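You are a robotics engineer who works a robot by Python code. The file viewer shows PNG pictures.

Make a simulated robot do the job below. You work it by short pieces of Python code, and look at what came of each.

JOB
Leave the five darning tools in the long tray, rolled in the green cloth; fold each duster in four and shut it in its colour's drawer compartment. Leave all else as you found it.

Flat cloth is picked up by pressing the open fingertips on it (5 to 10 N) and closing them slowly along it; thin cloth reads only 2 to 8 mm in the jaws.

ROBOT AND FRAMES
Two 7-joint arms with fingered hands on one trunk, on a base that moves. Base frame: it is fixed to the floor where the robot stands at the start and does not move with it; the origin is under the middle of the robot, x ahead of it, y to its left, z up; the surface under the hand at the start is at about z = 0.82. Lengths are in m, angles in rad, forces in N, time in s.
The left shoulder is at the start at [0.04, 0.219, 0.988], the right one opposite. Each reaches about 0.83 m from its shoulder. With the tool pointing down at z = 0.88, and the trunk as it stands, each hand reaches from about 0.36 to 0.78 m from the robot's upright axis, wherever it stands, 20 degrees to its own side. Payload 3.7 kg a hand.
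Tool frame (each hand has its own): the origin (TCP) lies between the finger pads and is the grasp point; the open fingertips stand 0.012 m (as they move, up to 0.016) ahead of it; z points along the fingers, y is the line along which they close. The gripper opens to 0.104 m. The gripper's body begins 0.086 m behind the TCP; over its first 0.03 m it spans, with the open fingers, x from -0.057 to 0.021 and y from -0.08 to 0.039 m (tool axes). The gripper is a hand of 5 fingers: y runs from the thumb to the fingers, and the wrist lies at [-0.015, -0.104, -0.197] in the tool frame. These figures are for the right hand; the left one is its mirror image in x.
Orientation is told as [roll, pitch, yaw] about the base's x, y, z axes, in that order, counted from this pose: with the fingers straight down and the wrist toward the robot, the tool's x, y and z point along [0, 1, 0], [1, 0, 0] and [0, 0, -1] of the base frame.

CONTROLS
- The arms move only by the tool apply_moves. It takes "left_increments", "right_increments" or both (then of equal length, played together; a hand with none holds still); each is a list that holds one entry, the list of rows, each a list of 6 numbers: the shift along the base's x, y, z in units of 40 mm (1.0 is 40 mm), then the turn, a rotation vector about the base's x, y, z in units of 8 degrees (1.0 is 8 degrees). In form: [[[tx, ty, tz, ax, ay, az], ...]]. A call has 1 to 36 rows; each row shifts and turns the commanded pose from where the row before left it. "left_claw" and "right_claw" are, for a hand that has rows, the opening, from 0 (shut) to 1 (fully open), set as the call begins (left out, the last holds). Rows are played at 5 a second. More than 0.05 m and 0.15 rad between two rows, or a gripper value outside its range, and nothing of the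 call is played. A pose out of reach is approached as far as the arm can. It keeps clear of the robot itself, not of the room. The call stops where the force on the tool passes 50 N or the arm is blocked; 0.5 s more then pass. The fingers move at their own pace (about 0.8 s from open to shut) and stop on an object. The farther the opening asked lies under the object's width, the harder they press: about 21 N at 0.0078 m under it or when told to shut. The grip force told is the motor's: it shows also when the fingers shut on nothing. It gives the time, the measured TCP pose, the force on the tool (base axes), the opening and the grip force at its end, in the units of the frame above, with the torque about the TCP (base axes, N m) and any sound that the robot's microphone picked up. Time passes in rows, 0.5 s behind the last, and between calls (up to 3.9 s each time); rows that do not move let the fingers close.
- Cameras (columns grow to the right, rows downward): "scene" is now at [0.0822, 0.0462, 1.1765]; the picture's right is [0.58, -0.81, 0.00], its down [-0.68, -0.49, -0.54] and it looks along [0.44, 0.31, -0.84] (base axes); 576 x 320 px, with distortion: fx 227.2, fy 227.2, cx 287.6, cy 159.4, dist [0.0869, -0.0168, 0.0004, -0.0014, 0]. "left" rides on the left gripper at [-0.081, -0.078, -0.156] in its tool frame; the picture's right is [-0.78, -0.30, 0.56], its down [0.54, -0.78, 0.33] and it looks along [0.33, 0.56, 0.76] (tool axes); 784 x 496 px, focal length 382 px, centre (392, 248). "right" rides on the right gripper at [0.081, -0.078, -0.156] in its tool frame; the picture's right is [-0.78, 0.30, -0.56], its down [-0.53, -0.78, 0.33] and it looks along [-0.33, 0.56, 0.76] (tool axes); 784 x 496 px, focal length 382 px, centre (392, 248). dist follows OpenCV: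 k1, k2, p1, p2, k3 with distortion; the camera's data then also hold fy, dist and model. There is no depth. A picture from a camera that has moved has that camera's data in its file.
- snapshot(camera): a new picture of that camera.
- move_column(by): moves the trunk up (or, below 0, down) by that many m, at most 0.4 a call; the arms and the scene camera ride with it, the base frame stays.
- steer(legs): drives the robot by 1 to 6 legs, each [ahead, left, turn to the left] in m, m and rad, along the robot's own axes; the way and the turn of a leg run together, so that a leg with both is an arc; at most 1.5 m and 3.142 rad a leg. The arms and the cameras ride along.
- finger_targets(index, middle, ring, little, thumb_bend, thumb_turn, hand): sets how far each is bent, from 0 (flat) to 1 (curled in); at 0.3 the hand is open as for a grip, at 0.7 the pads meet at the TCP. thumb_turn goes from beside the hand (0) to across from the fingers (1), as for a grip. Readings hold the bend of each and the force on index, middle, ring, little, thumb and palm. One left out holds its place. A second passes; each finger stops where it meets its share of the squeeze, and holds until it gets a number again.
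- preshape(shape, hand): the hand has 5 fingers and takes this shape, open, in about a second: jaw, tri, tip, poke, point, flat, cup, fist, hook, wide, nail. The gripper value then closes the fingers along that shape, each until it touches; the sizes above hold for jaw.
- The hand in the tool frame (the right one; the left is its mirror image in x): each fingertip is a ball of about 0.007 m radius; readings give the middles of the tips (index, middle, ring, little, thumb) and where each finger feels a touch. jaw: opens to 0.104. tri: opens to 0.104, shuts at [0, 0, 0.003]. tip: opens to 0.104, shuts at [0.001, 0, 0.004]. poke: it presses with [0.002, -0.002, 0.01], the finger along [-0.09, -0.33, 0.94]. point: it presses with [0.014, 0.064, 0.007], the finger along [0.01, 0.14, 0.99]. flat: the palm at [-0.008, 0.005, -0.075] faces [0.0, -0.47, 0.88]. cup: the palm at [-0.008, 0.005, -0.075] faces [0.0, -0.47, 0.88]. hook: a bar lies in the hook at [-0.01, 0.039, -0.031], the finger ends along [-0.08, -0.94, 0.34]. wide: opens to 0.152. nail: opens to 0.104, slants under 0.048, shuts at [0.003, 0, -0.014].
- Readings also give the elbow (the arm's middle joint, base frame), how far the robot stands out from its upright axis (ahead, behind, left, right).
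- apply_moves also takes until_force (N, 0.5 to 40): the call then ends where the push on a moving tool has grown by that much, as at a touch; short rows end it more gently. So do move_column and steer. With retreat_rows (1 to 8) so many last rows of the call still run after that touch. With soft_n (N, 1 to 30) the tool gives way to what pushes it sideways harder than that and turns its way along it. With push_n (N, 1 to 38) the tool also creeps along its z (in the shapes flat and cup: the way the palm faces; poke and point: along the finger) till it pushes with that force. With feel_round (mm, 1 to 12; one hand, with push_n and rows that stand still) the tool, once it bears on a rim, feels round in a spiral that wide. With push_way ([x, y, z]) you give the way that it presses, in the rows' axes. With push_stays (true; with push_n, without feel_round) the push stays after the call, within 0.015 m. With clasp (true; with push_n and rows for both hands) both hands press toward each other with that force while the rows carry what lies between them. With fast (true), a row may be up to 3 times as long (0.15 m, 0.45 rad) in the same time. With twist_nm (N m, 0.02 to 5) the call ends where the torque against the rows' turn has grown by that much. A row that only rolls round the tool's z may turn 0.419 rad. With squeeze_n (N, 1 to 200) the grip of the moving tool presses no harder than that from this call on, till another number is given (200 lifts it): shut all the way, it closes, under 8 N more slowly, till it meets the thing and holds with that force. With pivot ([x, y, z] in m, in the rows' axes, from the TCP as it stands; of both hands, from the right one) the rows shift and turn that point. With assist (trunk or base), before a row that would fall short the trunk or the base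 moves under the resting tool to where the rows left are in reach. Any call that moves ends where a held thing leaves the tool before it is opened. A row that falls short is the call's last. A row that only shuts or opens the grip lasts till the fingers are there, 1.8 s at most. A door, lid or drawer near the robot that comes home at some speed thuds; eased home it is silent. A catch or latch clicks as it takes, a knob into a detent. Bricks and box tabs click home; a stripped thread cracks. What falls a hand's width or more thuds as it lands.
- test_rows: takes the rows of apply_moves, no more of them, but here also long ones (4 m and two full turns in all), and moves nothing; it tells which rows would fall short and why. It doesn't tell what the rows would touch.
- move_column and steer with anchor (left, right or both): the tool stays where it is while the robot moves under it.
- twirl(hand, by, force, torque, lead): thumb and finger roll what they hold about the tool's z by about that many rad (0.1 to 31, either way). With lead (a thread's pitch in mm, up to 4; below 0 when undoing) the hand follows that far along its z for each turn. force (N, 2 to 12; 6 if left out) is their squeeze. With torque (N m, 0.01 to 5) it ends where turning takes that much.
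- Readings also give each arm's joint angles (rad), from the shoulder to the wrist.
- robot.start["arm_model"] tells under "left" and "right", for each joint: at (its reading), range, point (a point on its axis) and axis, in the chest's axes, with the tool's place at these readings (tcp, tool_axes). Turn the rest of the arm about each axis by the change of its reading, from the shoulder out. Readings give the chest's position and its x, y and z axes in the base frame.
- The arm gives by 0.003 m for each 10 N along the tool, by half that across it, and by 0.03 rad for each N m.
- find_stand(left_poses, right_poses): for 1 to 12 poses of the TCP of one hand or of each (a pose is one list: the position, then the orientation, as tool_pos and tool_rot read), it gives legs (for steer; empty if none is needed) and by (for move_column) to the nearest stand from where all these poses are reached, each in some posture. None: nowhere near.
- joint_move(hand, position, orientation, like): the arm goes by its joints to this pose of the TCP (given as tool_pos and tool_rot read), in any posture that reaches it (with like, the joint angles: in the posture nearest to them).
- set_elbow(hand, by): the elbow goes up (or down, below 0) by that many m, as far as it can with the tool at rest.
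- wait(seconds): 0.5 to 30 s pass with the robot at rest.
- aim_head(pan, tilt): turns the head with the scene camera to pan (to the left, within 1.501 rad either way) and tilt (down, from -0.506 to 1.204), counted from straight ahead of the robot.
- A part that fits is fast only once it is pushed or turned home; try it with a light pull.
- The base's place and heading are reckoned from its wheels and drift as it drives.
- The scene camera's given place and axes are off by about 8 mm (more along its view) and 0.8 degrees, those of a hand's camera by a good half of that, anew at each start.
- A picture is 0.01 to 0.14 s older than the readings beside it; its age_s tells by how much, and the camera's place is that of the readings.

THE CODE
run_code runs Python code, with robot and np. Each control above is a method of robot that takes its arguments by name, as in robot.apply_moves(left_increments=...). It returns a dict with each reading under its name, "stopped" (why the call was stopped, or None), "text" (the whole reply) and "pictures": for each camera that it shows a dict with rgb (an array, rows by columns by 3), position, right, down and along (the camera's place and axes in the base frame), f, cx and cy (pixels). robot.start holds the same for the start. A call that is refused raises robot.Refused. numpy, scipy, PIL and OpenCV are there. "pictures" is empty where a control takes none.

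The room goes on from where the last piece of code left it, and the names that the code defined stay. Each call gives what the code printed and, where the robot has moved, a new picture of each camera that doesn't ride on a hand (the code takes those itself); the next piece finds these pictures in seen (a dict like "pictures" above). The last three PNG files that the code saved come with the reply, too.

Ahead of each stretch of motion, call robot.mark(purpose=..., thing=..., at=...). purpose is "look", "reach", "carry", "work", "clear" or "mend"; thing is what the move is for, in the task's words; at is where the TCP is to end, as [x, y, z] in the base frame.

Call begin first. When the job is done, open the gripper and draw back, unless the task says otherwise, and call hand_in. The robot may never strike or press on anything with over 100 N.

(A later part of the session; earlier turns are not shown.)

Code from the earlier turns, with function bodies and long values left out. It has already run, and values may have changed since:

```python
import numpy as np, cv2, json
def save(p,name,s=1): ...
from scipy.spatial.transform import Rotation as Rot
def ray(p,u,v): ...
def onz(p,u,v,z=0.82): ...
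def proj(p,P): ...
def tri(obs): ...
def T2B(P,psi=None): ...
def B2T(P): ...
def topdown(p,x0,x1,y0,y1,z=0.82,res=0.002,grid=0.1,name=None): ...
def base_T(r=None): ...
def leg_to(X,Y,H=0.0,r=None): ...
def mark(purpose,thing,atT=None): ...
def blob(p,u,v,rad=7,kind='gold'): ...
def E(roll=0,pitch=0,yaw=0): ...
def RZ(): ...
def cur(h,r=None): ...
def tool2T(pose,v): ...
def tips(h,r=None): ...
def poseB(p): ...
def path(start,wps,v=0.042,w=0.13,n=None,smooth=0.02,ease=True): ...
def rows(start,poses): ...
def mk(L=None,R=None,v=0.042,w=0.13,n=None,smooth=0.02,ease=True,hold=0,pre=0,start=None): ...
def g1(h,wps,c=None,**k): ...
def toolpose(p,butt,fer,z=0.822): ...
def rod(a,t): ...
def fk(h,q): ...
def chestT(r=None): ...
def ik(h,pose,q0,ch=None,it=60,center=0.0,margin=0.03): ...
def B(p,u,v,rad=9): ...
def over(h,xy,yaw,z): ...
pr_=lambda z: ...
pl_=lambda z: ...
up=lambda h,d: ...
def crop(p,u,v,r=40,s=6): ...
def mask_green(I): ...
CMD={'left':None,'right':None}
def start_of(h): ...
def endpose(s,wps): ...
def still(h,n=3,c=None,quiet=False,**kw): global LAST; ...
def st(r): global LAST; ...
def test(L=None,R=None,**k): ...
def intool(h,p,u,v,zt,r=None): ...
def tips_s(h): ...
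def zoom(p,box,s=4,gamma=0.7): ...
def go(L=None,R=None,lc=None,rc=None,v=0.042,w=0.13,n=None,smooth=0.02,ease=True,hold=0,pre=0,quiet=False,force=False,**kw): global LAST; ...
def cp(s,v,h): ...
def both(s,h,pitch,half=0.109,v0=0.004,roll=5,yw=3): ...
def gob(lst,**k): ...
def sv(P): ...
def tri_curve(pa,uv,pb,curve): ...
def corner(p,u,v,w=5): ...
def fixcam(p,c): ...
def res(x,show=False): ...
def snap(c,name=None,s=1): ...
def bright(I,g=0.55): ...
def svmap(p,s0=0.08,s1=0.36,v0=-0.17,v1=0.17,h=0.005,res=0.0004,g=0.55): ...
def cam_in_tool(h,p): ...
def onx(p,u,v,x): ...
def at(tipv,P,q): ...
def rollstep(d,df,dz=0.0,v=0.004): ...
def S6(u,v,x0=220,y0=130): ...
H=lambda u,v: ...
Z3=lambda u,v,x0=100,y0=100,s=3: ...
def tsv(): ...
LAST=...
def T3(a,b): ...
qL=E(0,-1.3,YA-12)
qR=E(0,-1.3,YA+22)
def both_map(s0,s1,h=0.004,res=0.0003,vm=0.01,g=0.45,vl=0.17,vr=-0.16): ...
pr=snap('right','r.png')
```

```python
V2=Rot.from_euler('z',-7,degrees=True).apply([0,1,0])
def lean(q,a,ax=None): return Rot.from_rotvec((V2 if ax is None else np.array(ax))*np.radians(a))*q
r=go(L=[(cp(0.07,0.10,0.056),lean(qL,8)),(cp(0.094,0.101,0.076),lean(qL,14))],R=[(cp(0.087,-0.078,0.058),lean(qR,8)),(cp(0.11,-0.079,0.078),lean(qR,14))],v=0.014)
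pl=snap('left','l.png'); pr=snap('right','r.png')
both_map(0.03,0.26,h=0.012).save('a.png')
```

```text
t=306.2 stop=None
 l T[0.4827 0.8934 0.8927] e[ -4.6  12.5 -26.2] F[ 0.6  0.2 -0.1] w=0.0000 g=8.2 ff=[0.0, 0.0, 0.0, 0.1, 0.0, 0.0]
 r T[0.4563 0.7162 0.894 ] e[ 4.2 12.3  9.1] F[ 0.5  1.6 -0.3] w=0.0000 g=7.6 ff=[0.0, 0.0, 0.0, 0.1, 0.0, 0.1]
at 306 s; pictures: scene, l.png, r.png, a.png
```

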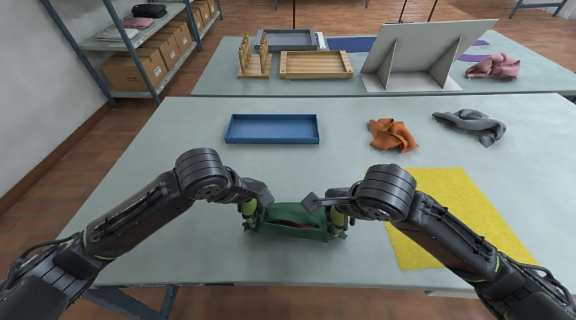

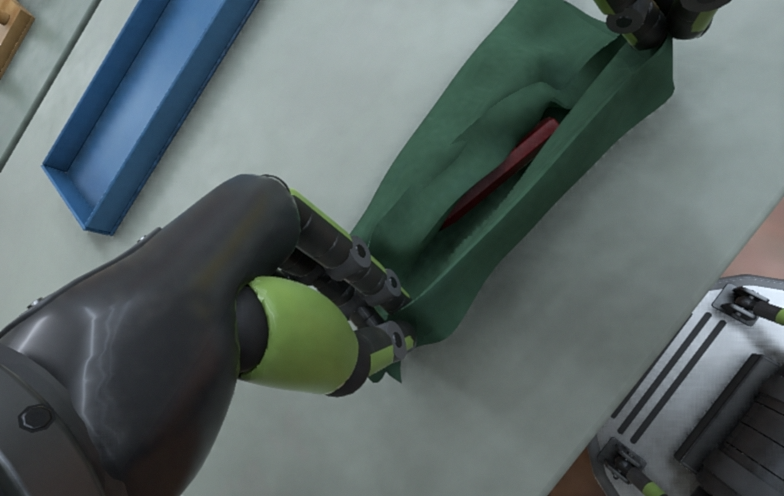

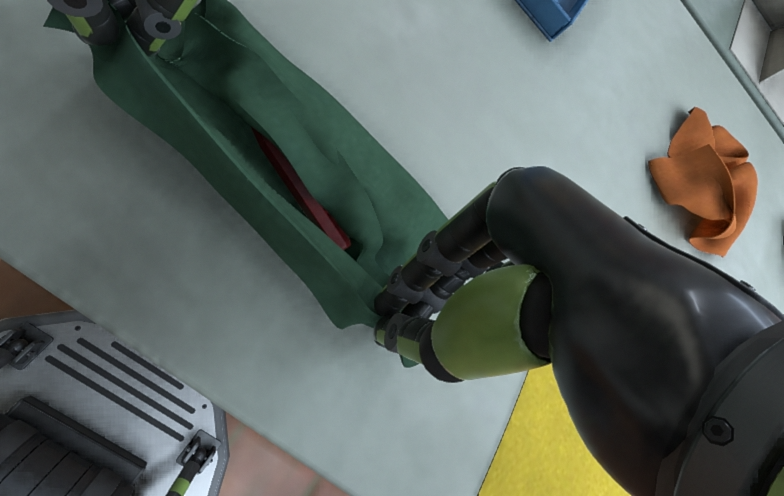

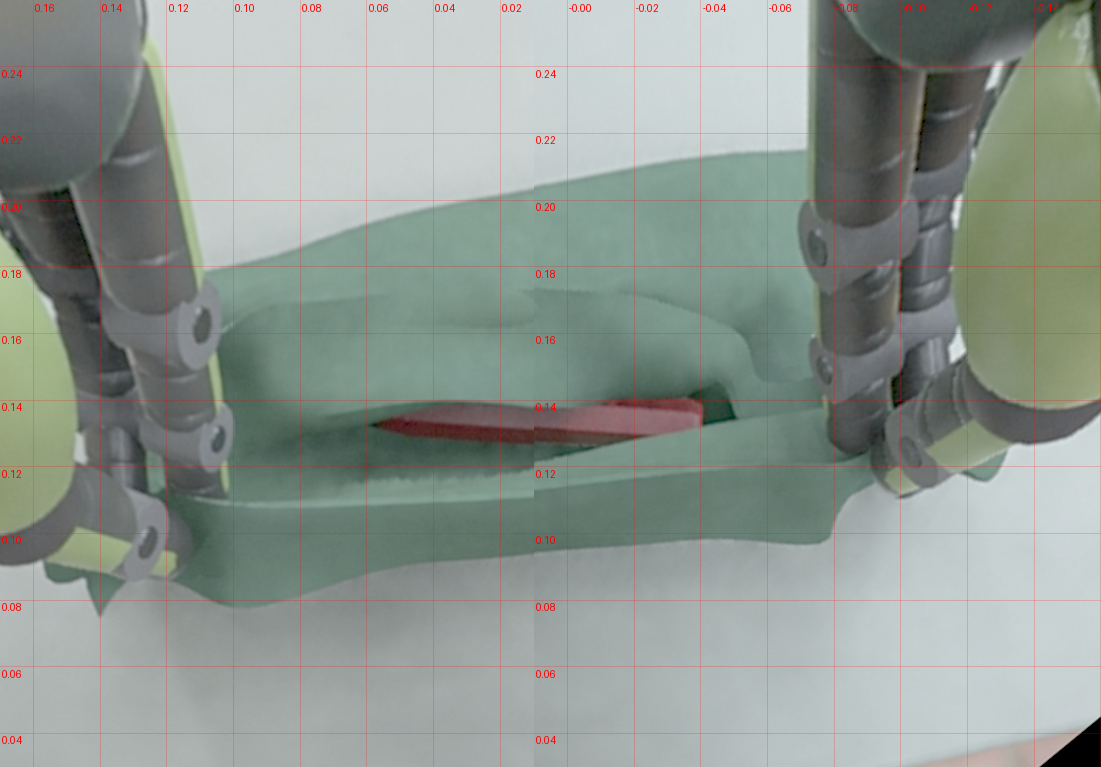

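```python
r=go(L=[(cp(0.125,0.101,0.09),lean(qL,16)),(cp(0.162,0.102,0.084),lean(qL,18)),(cp(0.188,0.103,0.066),lean(qL,20))],R=[(cp(0.142,-0.078,0.09),lean(qR,16)),(cp(0.18,-0.077,0.084),lean(qR,18)),(cp(0.208,-0.076,0.066),lean(qR,20))],v=0.014)
pl=snap('left','l.png'); pr=snap('right','r.png')
both_map(0.08,0.28,h=0.012).save('a.png')
```

```text
t=308.8 stop=None
 l T[0.5757 0.8734 0.8831] e[ -6.6  18.  -26.5] F[-0.3 -0.2  0.2] w=0.0000 g=7.4 ff=[0.1, 0.0, 0.1, 0.0, 0.1, 0.0]
 r T[0.5534 0.694  0.8827] e[ 5.5 17.9  9.6] F[-0.5  0.3 -0.4] w=0.0000 g=7.5 ff=[0.1, 0.1, 0.1, 0.1, 0.1, 0.0]
at 309 s; pictures: scene, l.png, r.png, a.png
```

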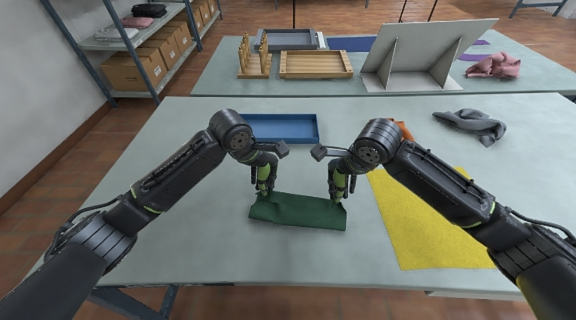

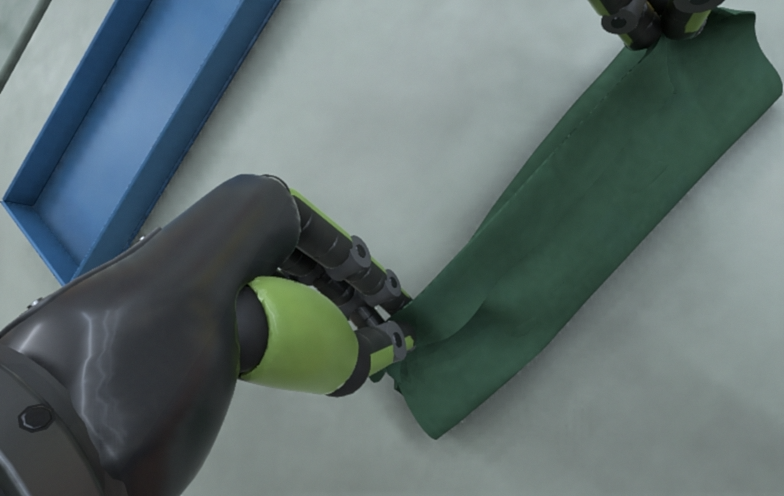

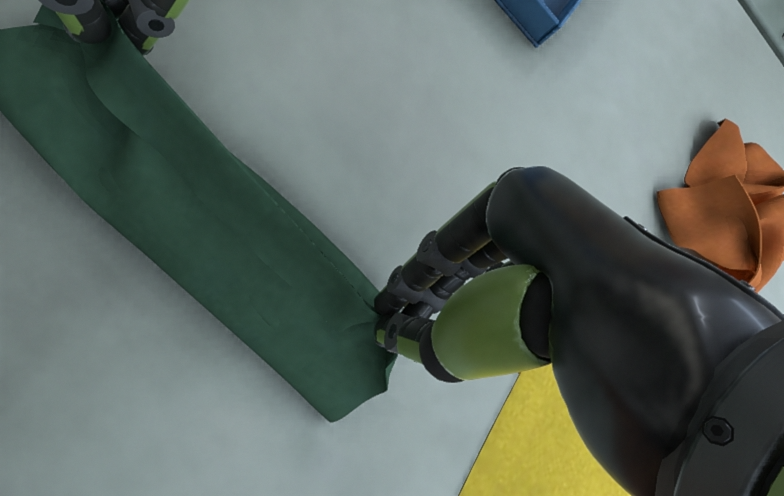

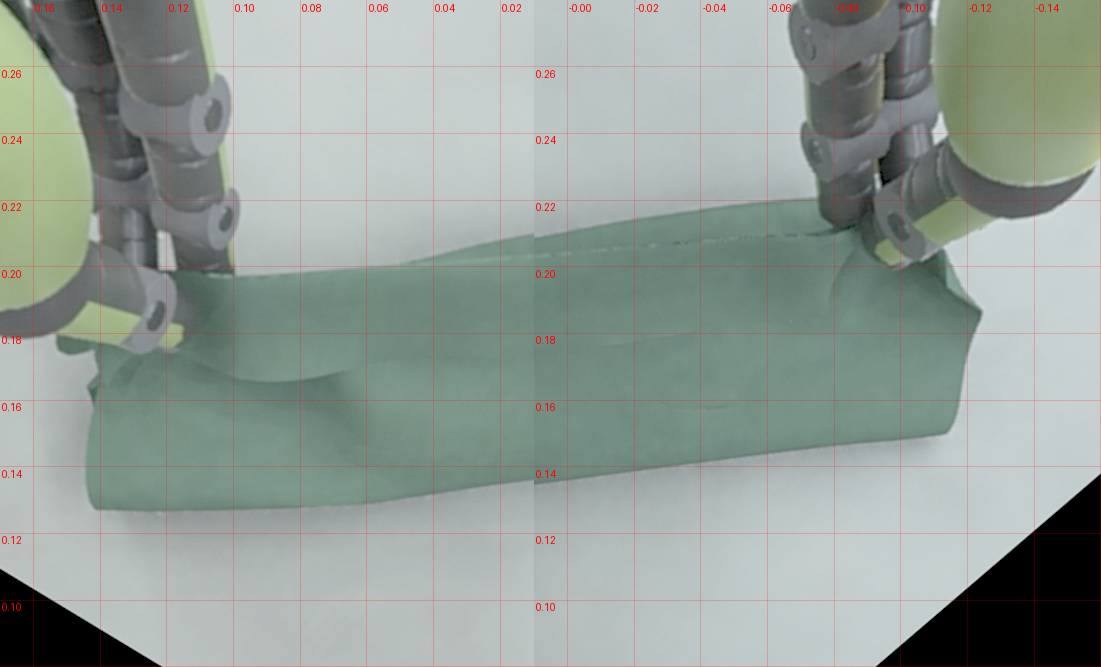

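```python
r=go(L=[(cp(0.205,0.104,0.047),lean(qL,24)),(cp(0.212,0.105,0.027),lean(qL,28))],R=[(cp(0.229,-0.075,0.048),lean(qR,24)),(cp(0.24,-0.074,0.028),lean(qR,28))],v=0.01)
tsv()
pl=snap('left','l.png'); pr=snap('right','r.png')
both_map(0.10,0.28,h=0.015).save('a.png')
```

```text
t=311.0 stop=None
 l T[0.5996 0.8699 0.8443] e[ -9.5  25.3 -27.7] F[0.2 0.1 0.3] w=0.0000 g=7.8 ff=[0.0, 0.0, 0.0, 0.0, 0.0, 0.1]
 r T[0.5831 0.6879 0.8432] e[ 8.1 25.6 10.7] F[-0.1  0.2  0.3] w=0.0000 g=7.6 ff=[0.0, 0.0, 0.1, 0.1, 0.1, 0.1]
[array([0.2133, 0.0963, 0.0182]), array([0.2141, 0.1167, 0.0171]), array([0.2022, 0.1048, 0.0259])] [array([ 0.2376, -0.0689,  0.0197]), array([ 0.2417, -0.0855,  0.0173]), array([ 0.2304, -0.0804,  0.0246])]
at 311 s; pictures: scene, l.png, r.png, a.png
```

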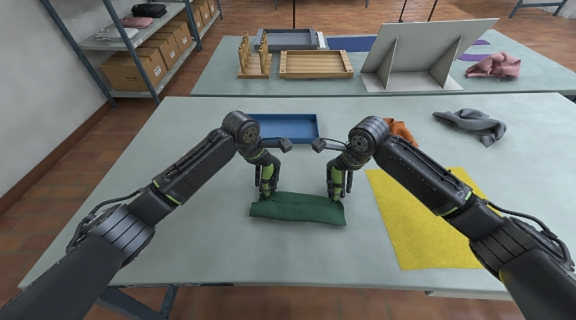

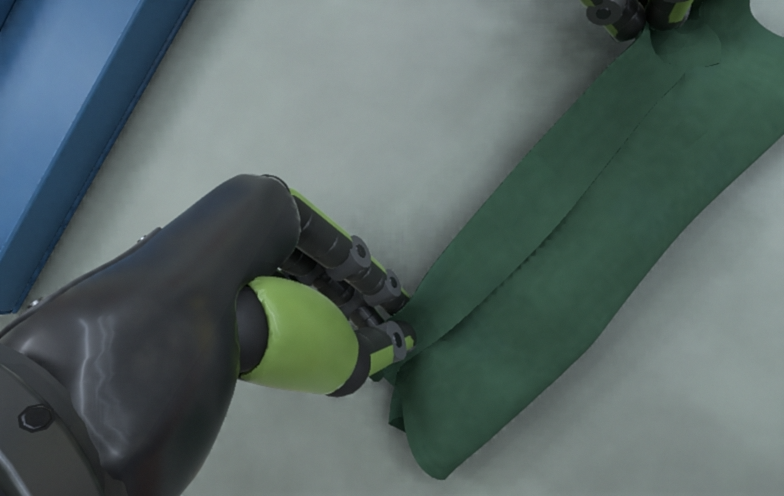

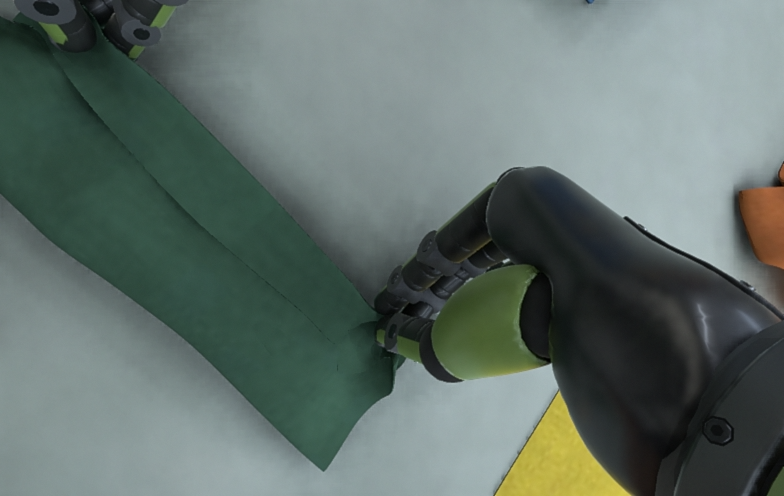

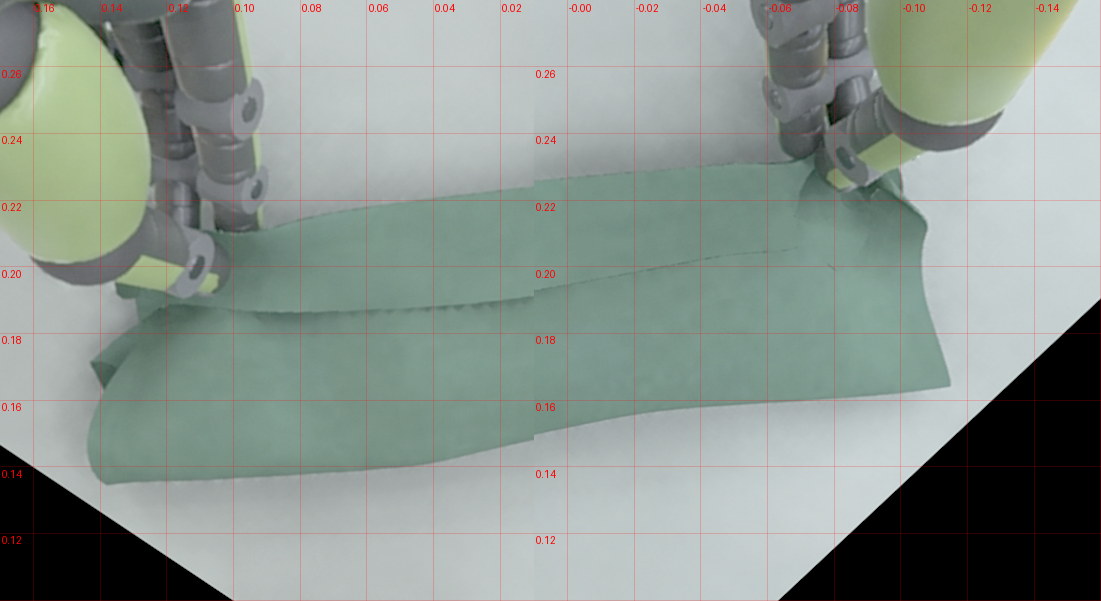

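```python
r=go(L=[(cp(0.213,0.106,0.021),lean(qL,28))],R=[(cp(0.24,-0.075,0.022),lean(qR,28))],n=2,quiet=True)
mark('clear','green cloth',cp(0.22,0.015,0.06))
r=go(L=[(cp(0.222,0.105,0.019),lean(qL,28))],R=[(cp(0.249,-0.072,0.02),lean(qR,28))],lc=0.2,rc=0.2,n=3,hold=1,quiet=True)
r=go(L=[(cp(0.228,0.104,0.036),lean(qL,26)),(cp(0.22,0.098,0.06),lean(qL,18))],R=[(cp(0.255,-0.072,0.037),lean(qR,26)),(cp(0.244,-0.068,0.06),lean(qR,18))],v=0.018)
pl=snap('left','l.png'); pr=snap('right','r.png')
both_map(0.10,0.28,h=0.018).save('a.png')
```

```text
t=314.8 stop=None
 l T[0.6063 0.8619 0.876 ] e[ -5.6  16.2 -26.5] F[-0.6 -0.4  0.2] w=0.0219 g=0.0 ff=[0.0, 0.0, 0.1, 0.0, 0.0, 0.1]
 r T[0.5902 0.6933 0.8751] e[ 5.2 15.9  9.5] F[ 0.5  0.8 -1.1] w=0.0209 g=0.0 ff=[0.0, 0.0, 0.0, 0.0, 0.1, 0.0]
at 315 s; pictures: scene, l.png, r.png, a.png
```

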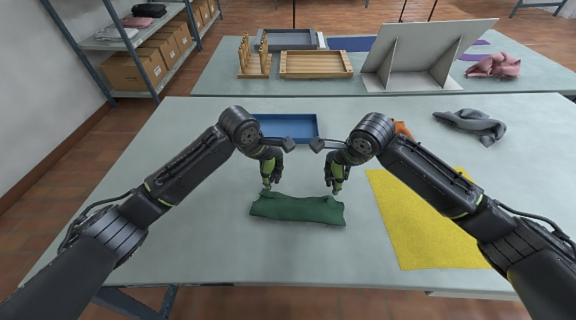

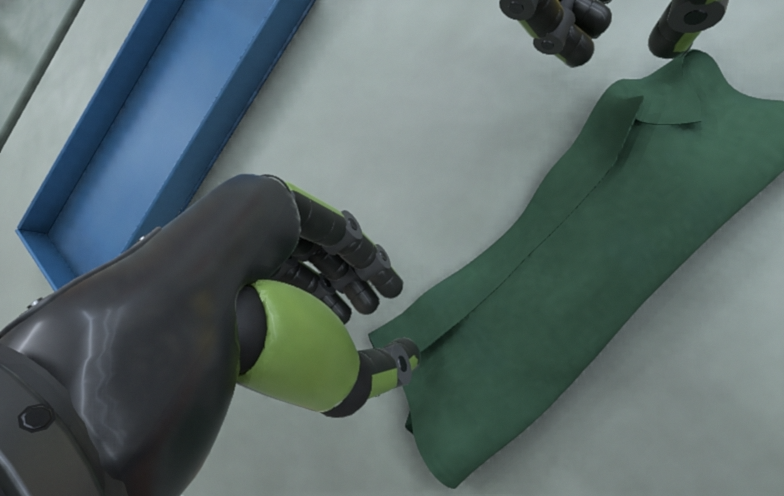

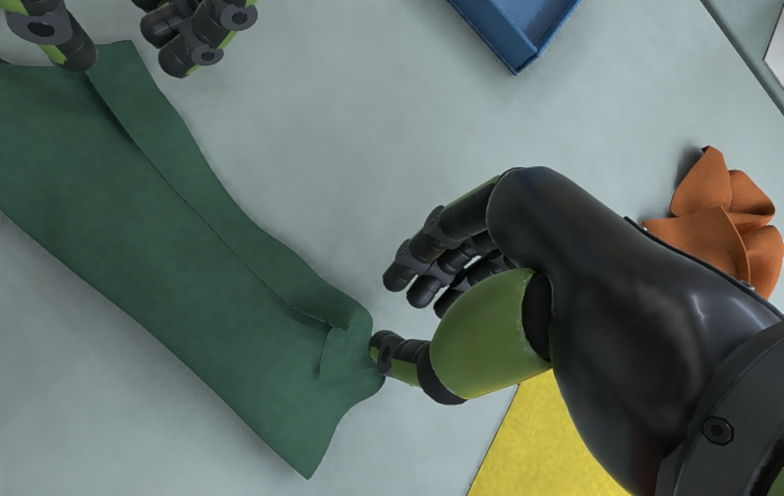

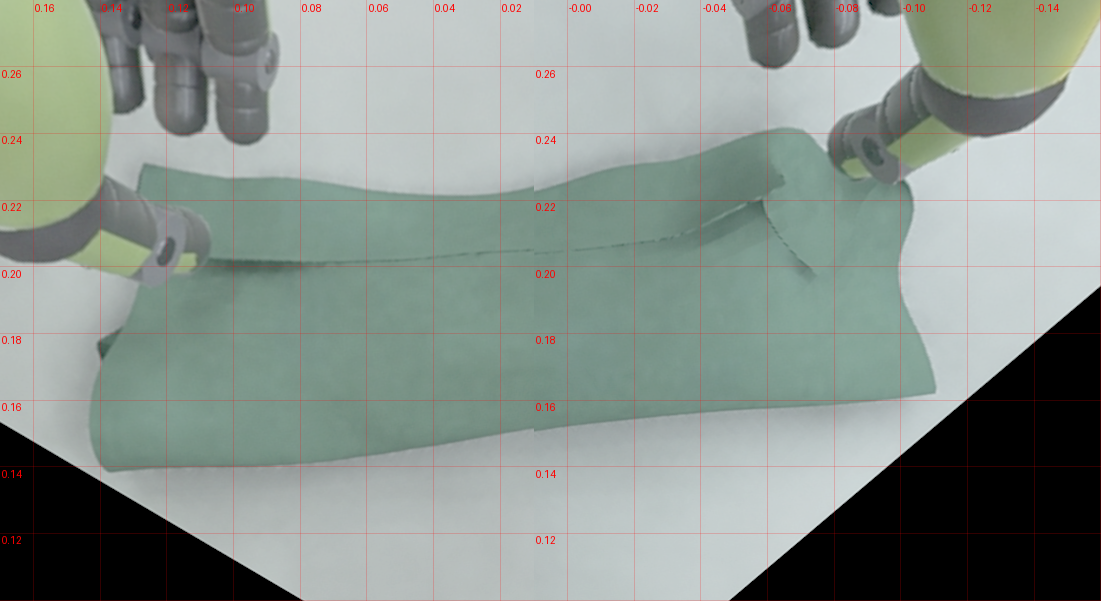

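```python
for n,a,b in (('pleat',(643,96),(350,329)),('corner tip',(702,122),(318,378)),('left nose',(370,335),(131,41)),('gap left end',(462,320),(136,148)),('right hem base',(637,121),(331,326))):
    print(n,T3(a,b))
zoom(pl,(350,30,784,496),3,0.45).save('a.png'); zoom(pr,(0,20,420,490),3,0.45).save('b.png')
ps=snap('scene'); zoom(ps,(240,170,360,240),8,0.45).save('c.png')
```

```text
pleat (array([ 0.2246, -0.0636,  0.0296]), np.float64(0.0005))
corner tip (array([ 0.1976, -0.074 ,  0.0201]), np.float64(0.0003))
left nose (array([0.2339, 0.1329, 0.0015]), np.float64(0.0002))
gap left end (array([0.2013, 0.0785, 0.0084]), np.float64(0.0008))
right hem base (array([ 0.2193, -0.0574,  0.02  ]), np.float64(0.0004))
at 315 s; pictures: a.png, b.png, c.png
```

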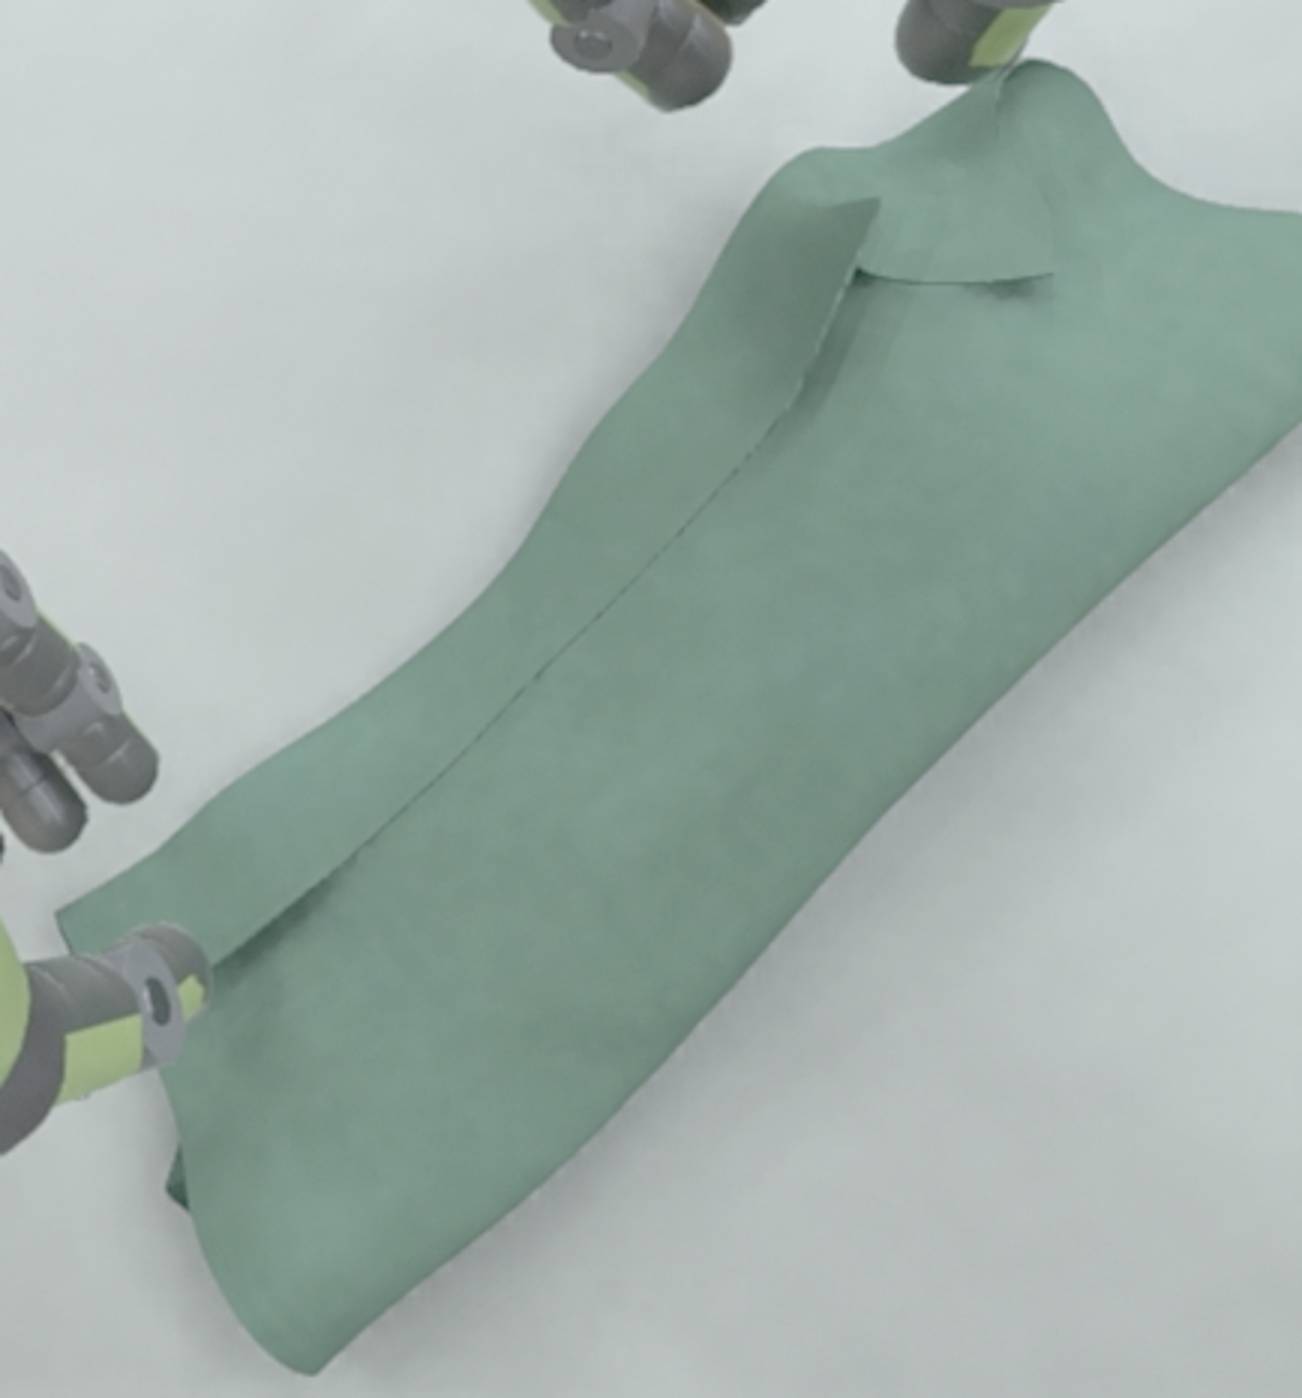

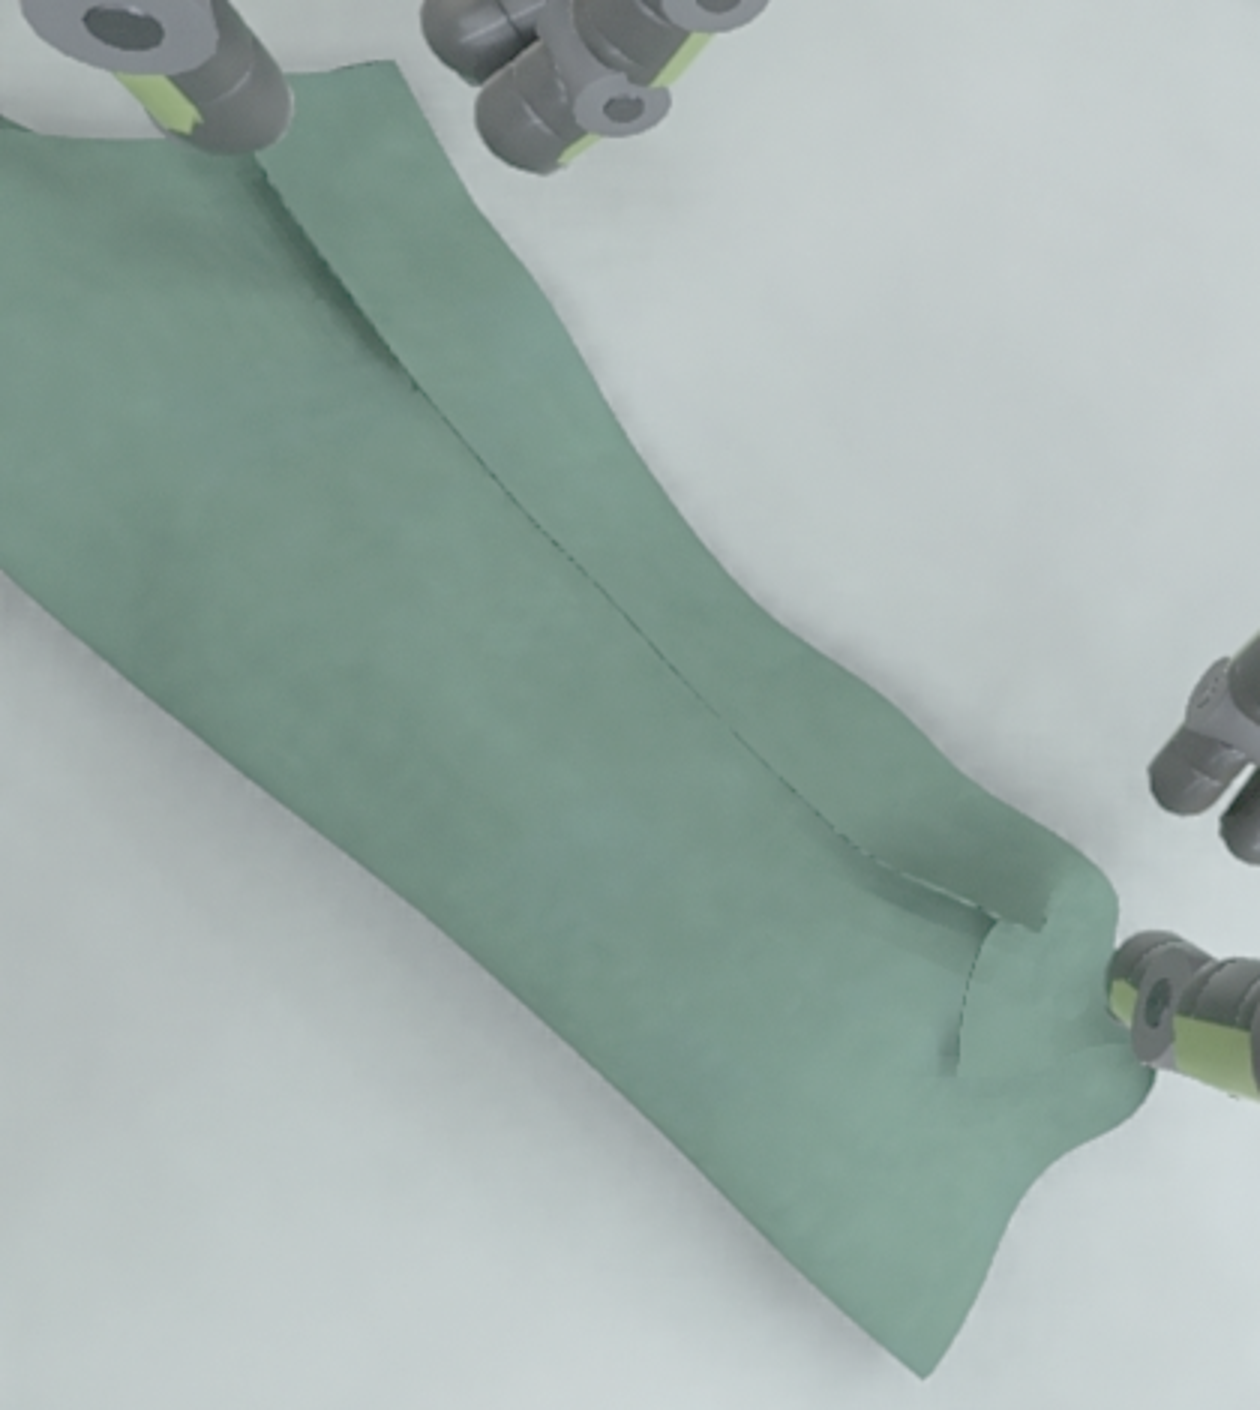

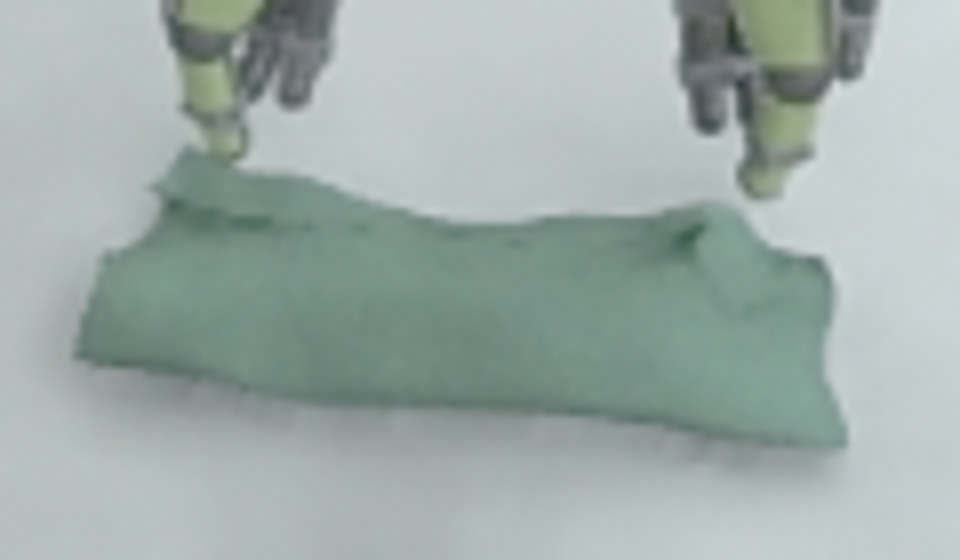

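```python
qL2=E(0,2.5,-17)
mark('work','green cloth',cp(0.222,0.108,0.012))
r=go(L=[(cp(0.198,0.108,0.036),qL2),(cp(0.1965,0.11,0.018),qL2)],lc=0.17,v=0.016,quiet=True)
r=still('left',6,push_n=5); tsv()
cl=cur('left')
d=qL2.apply([1,0,0]); d[2]=0
r=go(L=[(cl[0]+0.027*d,cl[1])],lc=0.76,n=4,hold=3,push_n=4,force=True); tsv()
pl=snap('left','l.png'); pr=snap('right','r.png')
```

```text
t=318.3 stop=None
 l T[0.5862 0.8788 0.8337] e[  0.    2.7 -17.5] F[0.  0.3 4.5] w=0.0165 g=0.0 ff=[0.1, 0.1, 0.0, 0.0, 0.0, 0.0]
 r T[0.5899 0.6935 0.8752] e[ 5.1 16.   9.5] F[0.3 0.1 0.2] w=0.0209 g=0.1 ff=[0.1, 0.1, 0.0, 0.1, 0.0, 0.0]
[array([0.2117, 0.1031, 0.0088]), array([0.214 , 0.1207, 0.0092]), array([0.1804, 0.112 , 0.0116])] [array([ 0.2577, -0.0566,  0.0474]), array([ 0.2625, -0.0725,  0.0462]), array([ 0.2279, -0.0757,  0.0573])]
t=320.2 stop=None
 l T[0.6127 0.8701 0.8341] e[  0.1   2.3 -17.6] F[ 1.1 -0.2  5.3] w=0.0786 g=0.0 ff=[0.1, 5.2, 0.0, 0.0, 0.0, 0.0]
 r T[0.5899 0.6932 0.8752] e[ 5.1 16.   9.5] F[-0.1  0.  -0.3] w=0.0209 g=0.1 ff=[0.0, 0.0, 0.0, 0.0, 0.1, 0.0]
[array([0.2706, 0.0993, 0.0086]), array([0.272 , 0.1167, 0.0091]), array([0.1784, 0.1122, 0.0135])] [array([ 0.2577, -0.0569,  0.0474]), array([ 0.2625, -0.0728,  0.0462]), array([ 0.228 , -0.076 ,  0.0573])]
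at 320 s; pictures: scene, l.png, r.png
```

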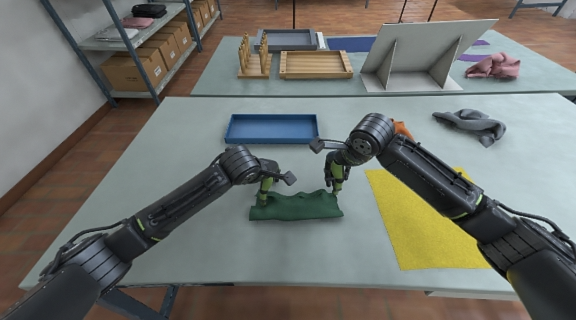

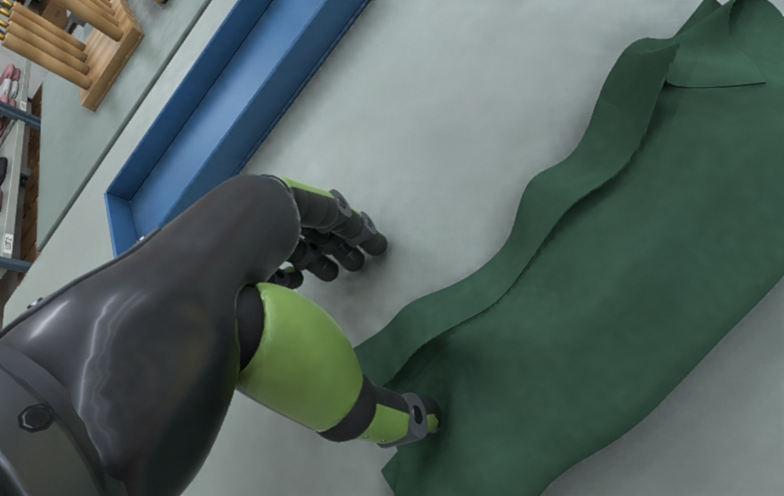

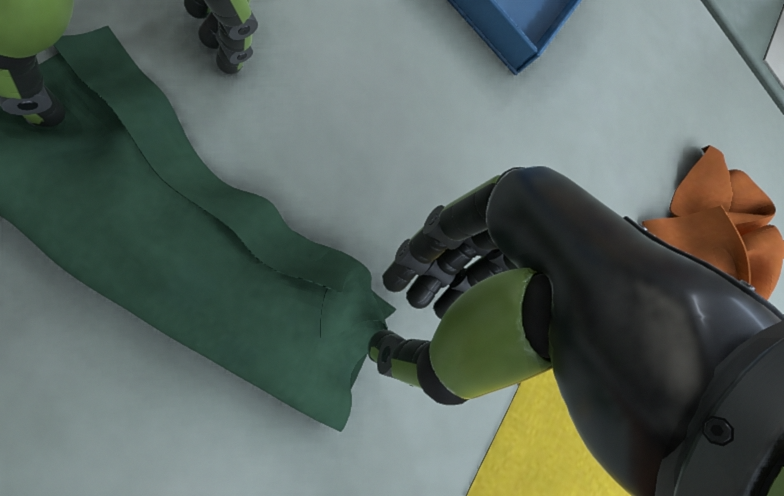

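```python
both_map(0.10,0.30,h=0.015).save('a.png')
zoom(pl,(340,0,784,496),3,0.45).save('b.png'); zoom(pr,(0,0,420,450),3,0.45).save('c.png')
for n,a,b in (('pleat',(680,44),(340,292)),('corner tip',(765,84),(320,338))):
    print(n,T3(a,b))
```

```text
pleat (array([ 0.2311, -0.0432,  0.0386]), np.float64(0.0007))
corner tip (array([ 0.2119, -0.059 ,  0.0155]), np.float64(0.0008))
at 320 s; pictures: a.png, b.png, c.png
```

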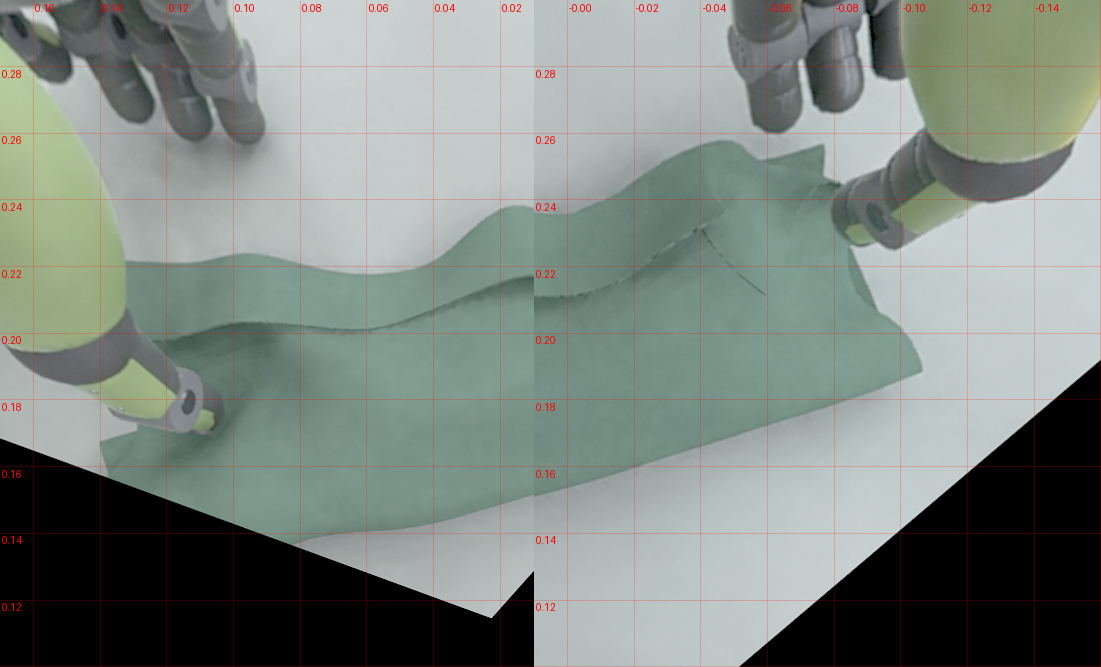

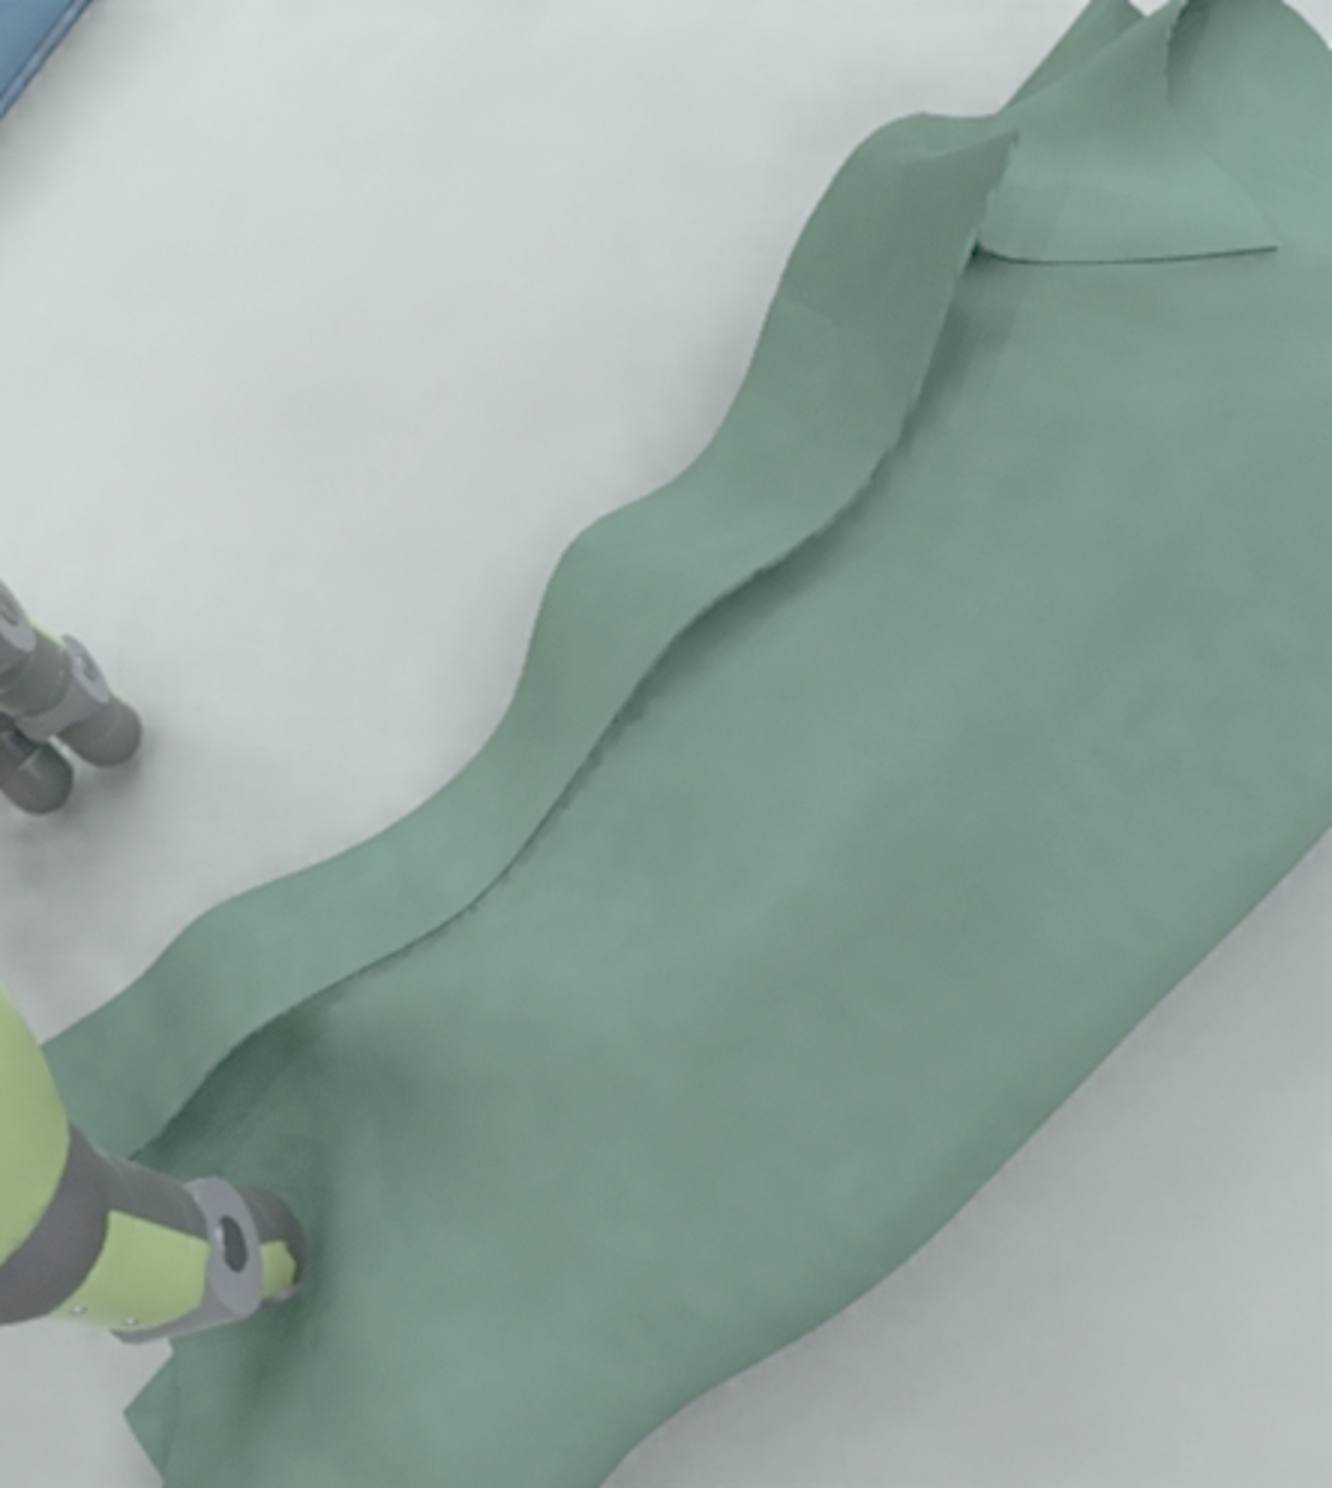

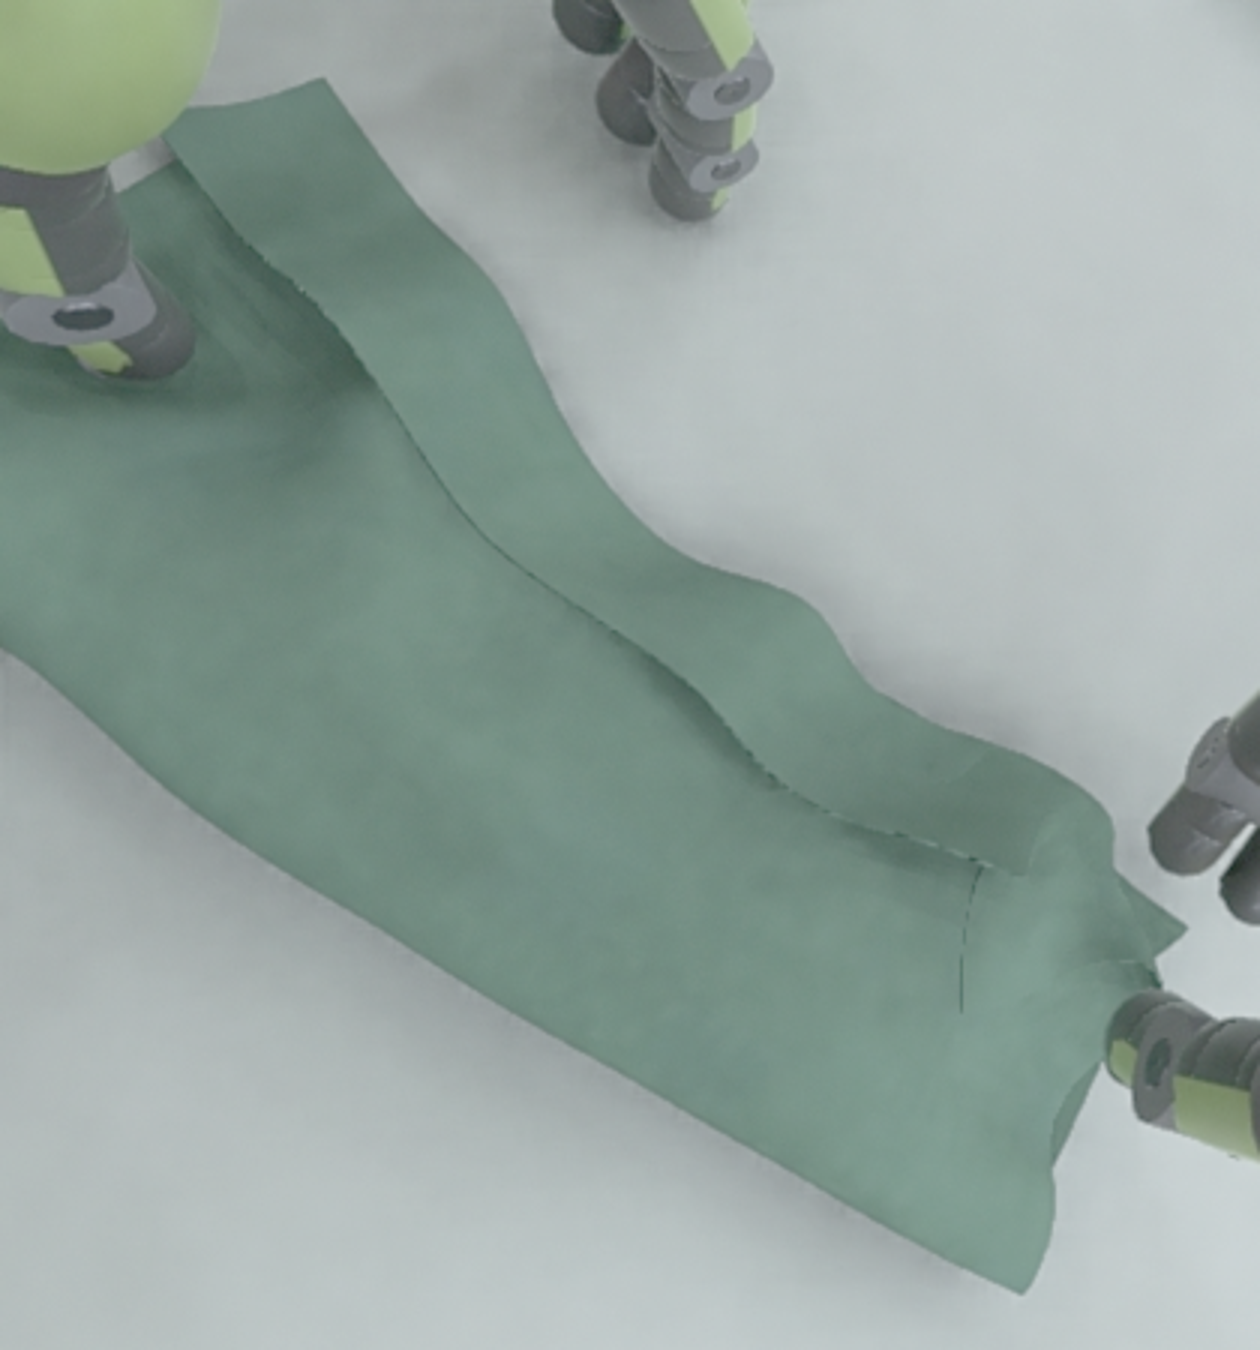

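```python
CMD['left']=None
cl=cur('left'); th=np.array(LAST['left_fingertips'][4]); print(th)
q3=E(0,-4,-19)
W=[at(th,cp(*p),q3) for p in ((0.18,0.112,0.0185),(0.196,0.111,0.0165),(0.212,0.108,0.0125),(0.232,0.103,0.0115),(0.256,0.096,0.011))]
print([np.round(w[0],3) for w in W])
r=go(L=W,v=0.012,smooth=0.005); tsv()
pl=snap('left','l.png'); pr=snap('right','r.png')
```

```text
[ 0.0003 -0.0472  0.0025]
[array([0.614, 0.869, 0.844]), array([0.629, 0.864, 0.842]), array([0.644, 0.857, 0.838]), array([0.662, 0.848, 0.837]), array([0.684, 0.835, 0.837])]
t=322.7 stop=None
 l T[0.6814 0.8347 0.8355] e[ -0.2  -3.3 -18.6] F[-1.2 -0.   2.7] w=0.0806 g=0.1 ff=[0.1, 0.0, 0.1, 0.0, 0.0, 0.0]
 r T[0.5899 0.6932 0.8753] e[ 5.1 16.   9.5] F[-0.5 -0.1  0. ] w=0.0209 g=0.1 ff=[0.0, 0.0, 0.1, 0.0, 0.0, 0.0]
[array([0.3458, 0.0801, 0.0145]), array([0.3474, 0.0974, 0.0149]), array([0.2537, 0.0944, 0.009 ])] [array([ 0.2577, -0.0569,  0.0475]), array([ 0.2625, -0.0728,  0.0463]), array([ 0.228 , -0.076 ,  0.0574])]
at 323 s; pictures: scene, l.png, r.png
```

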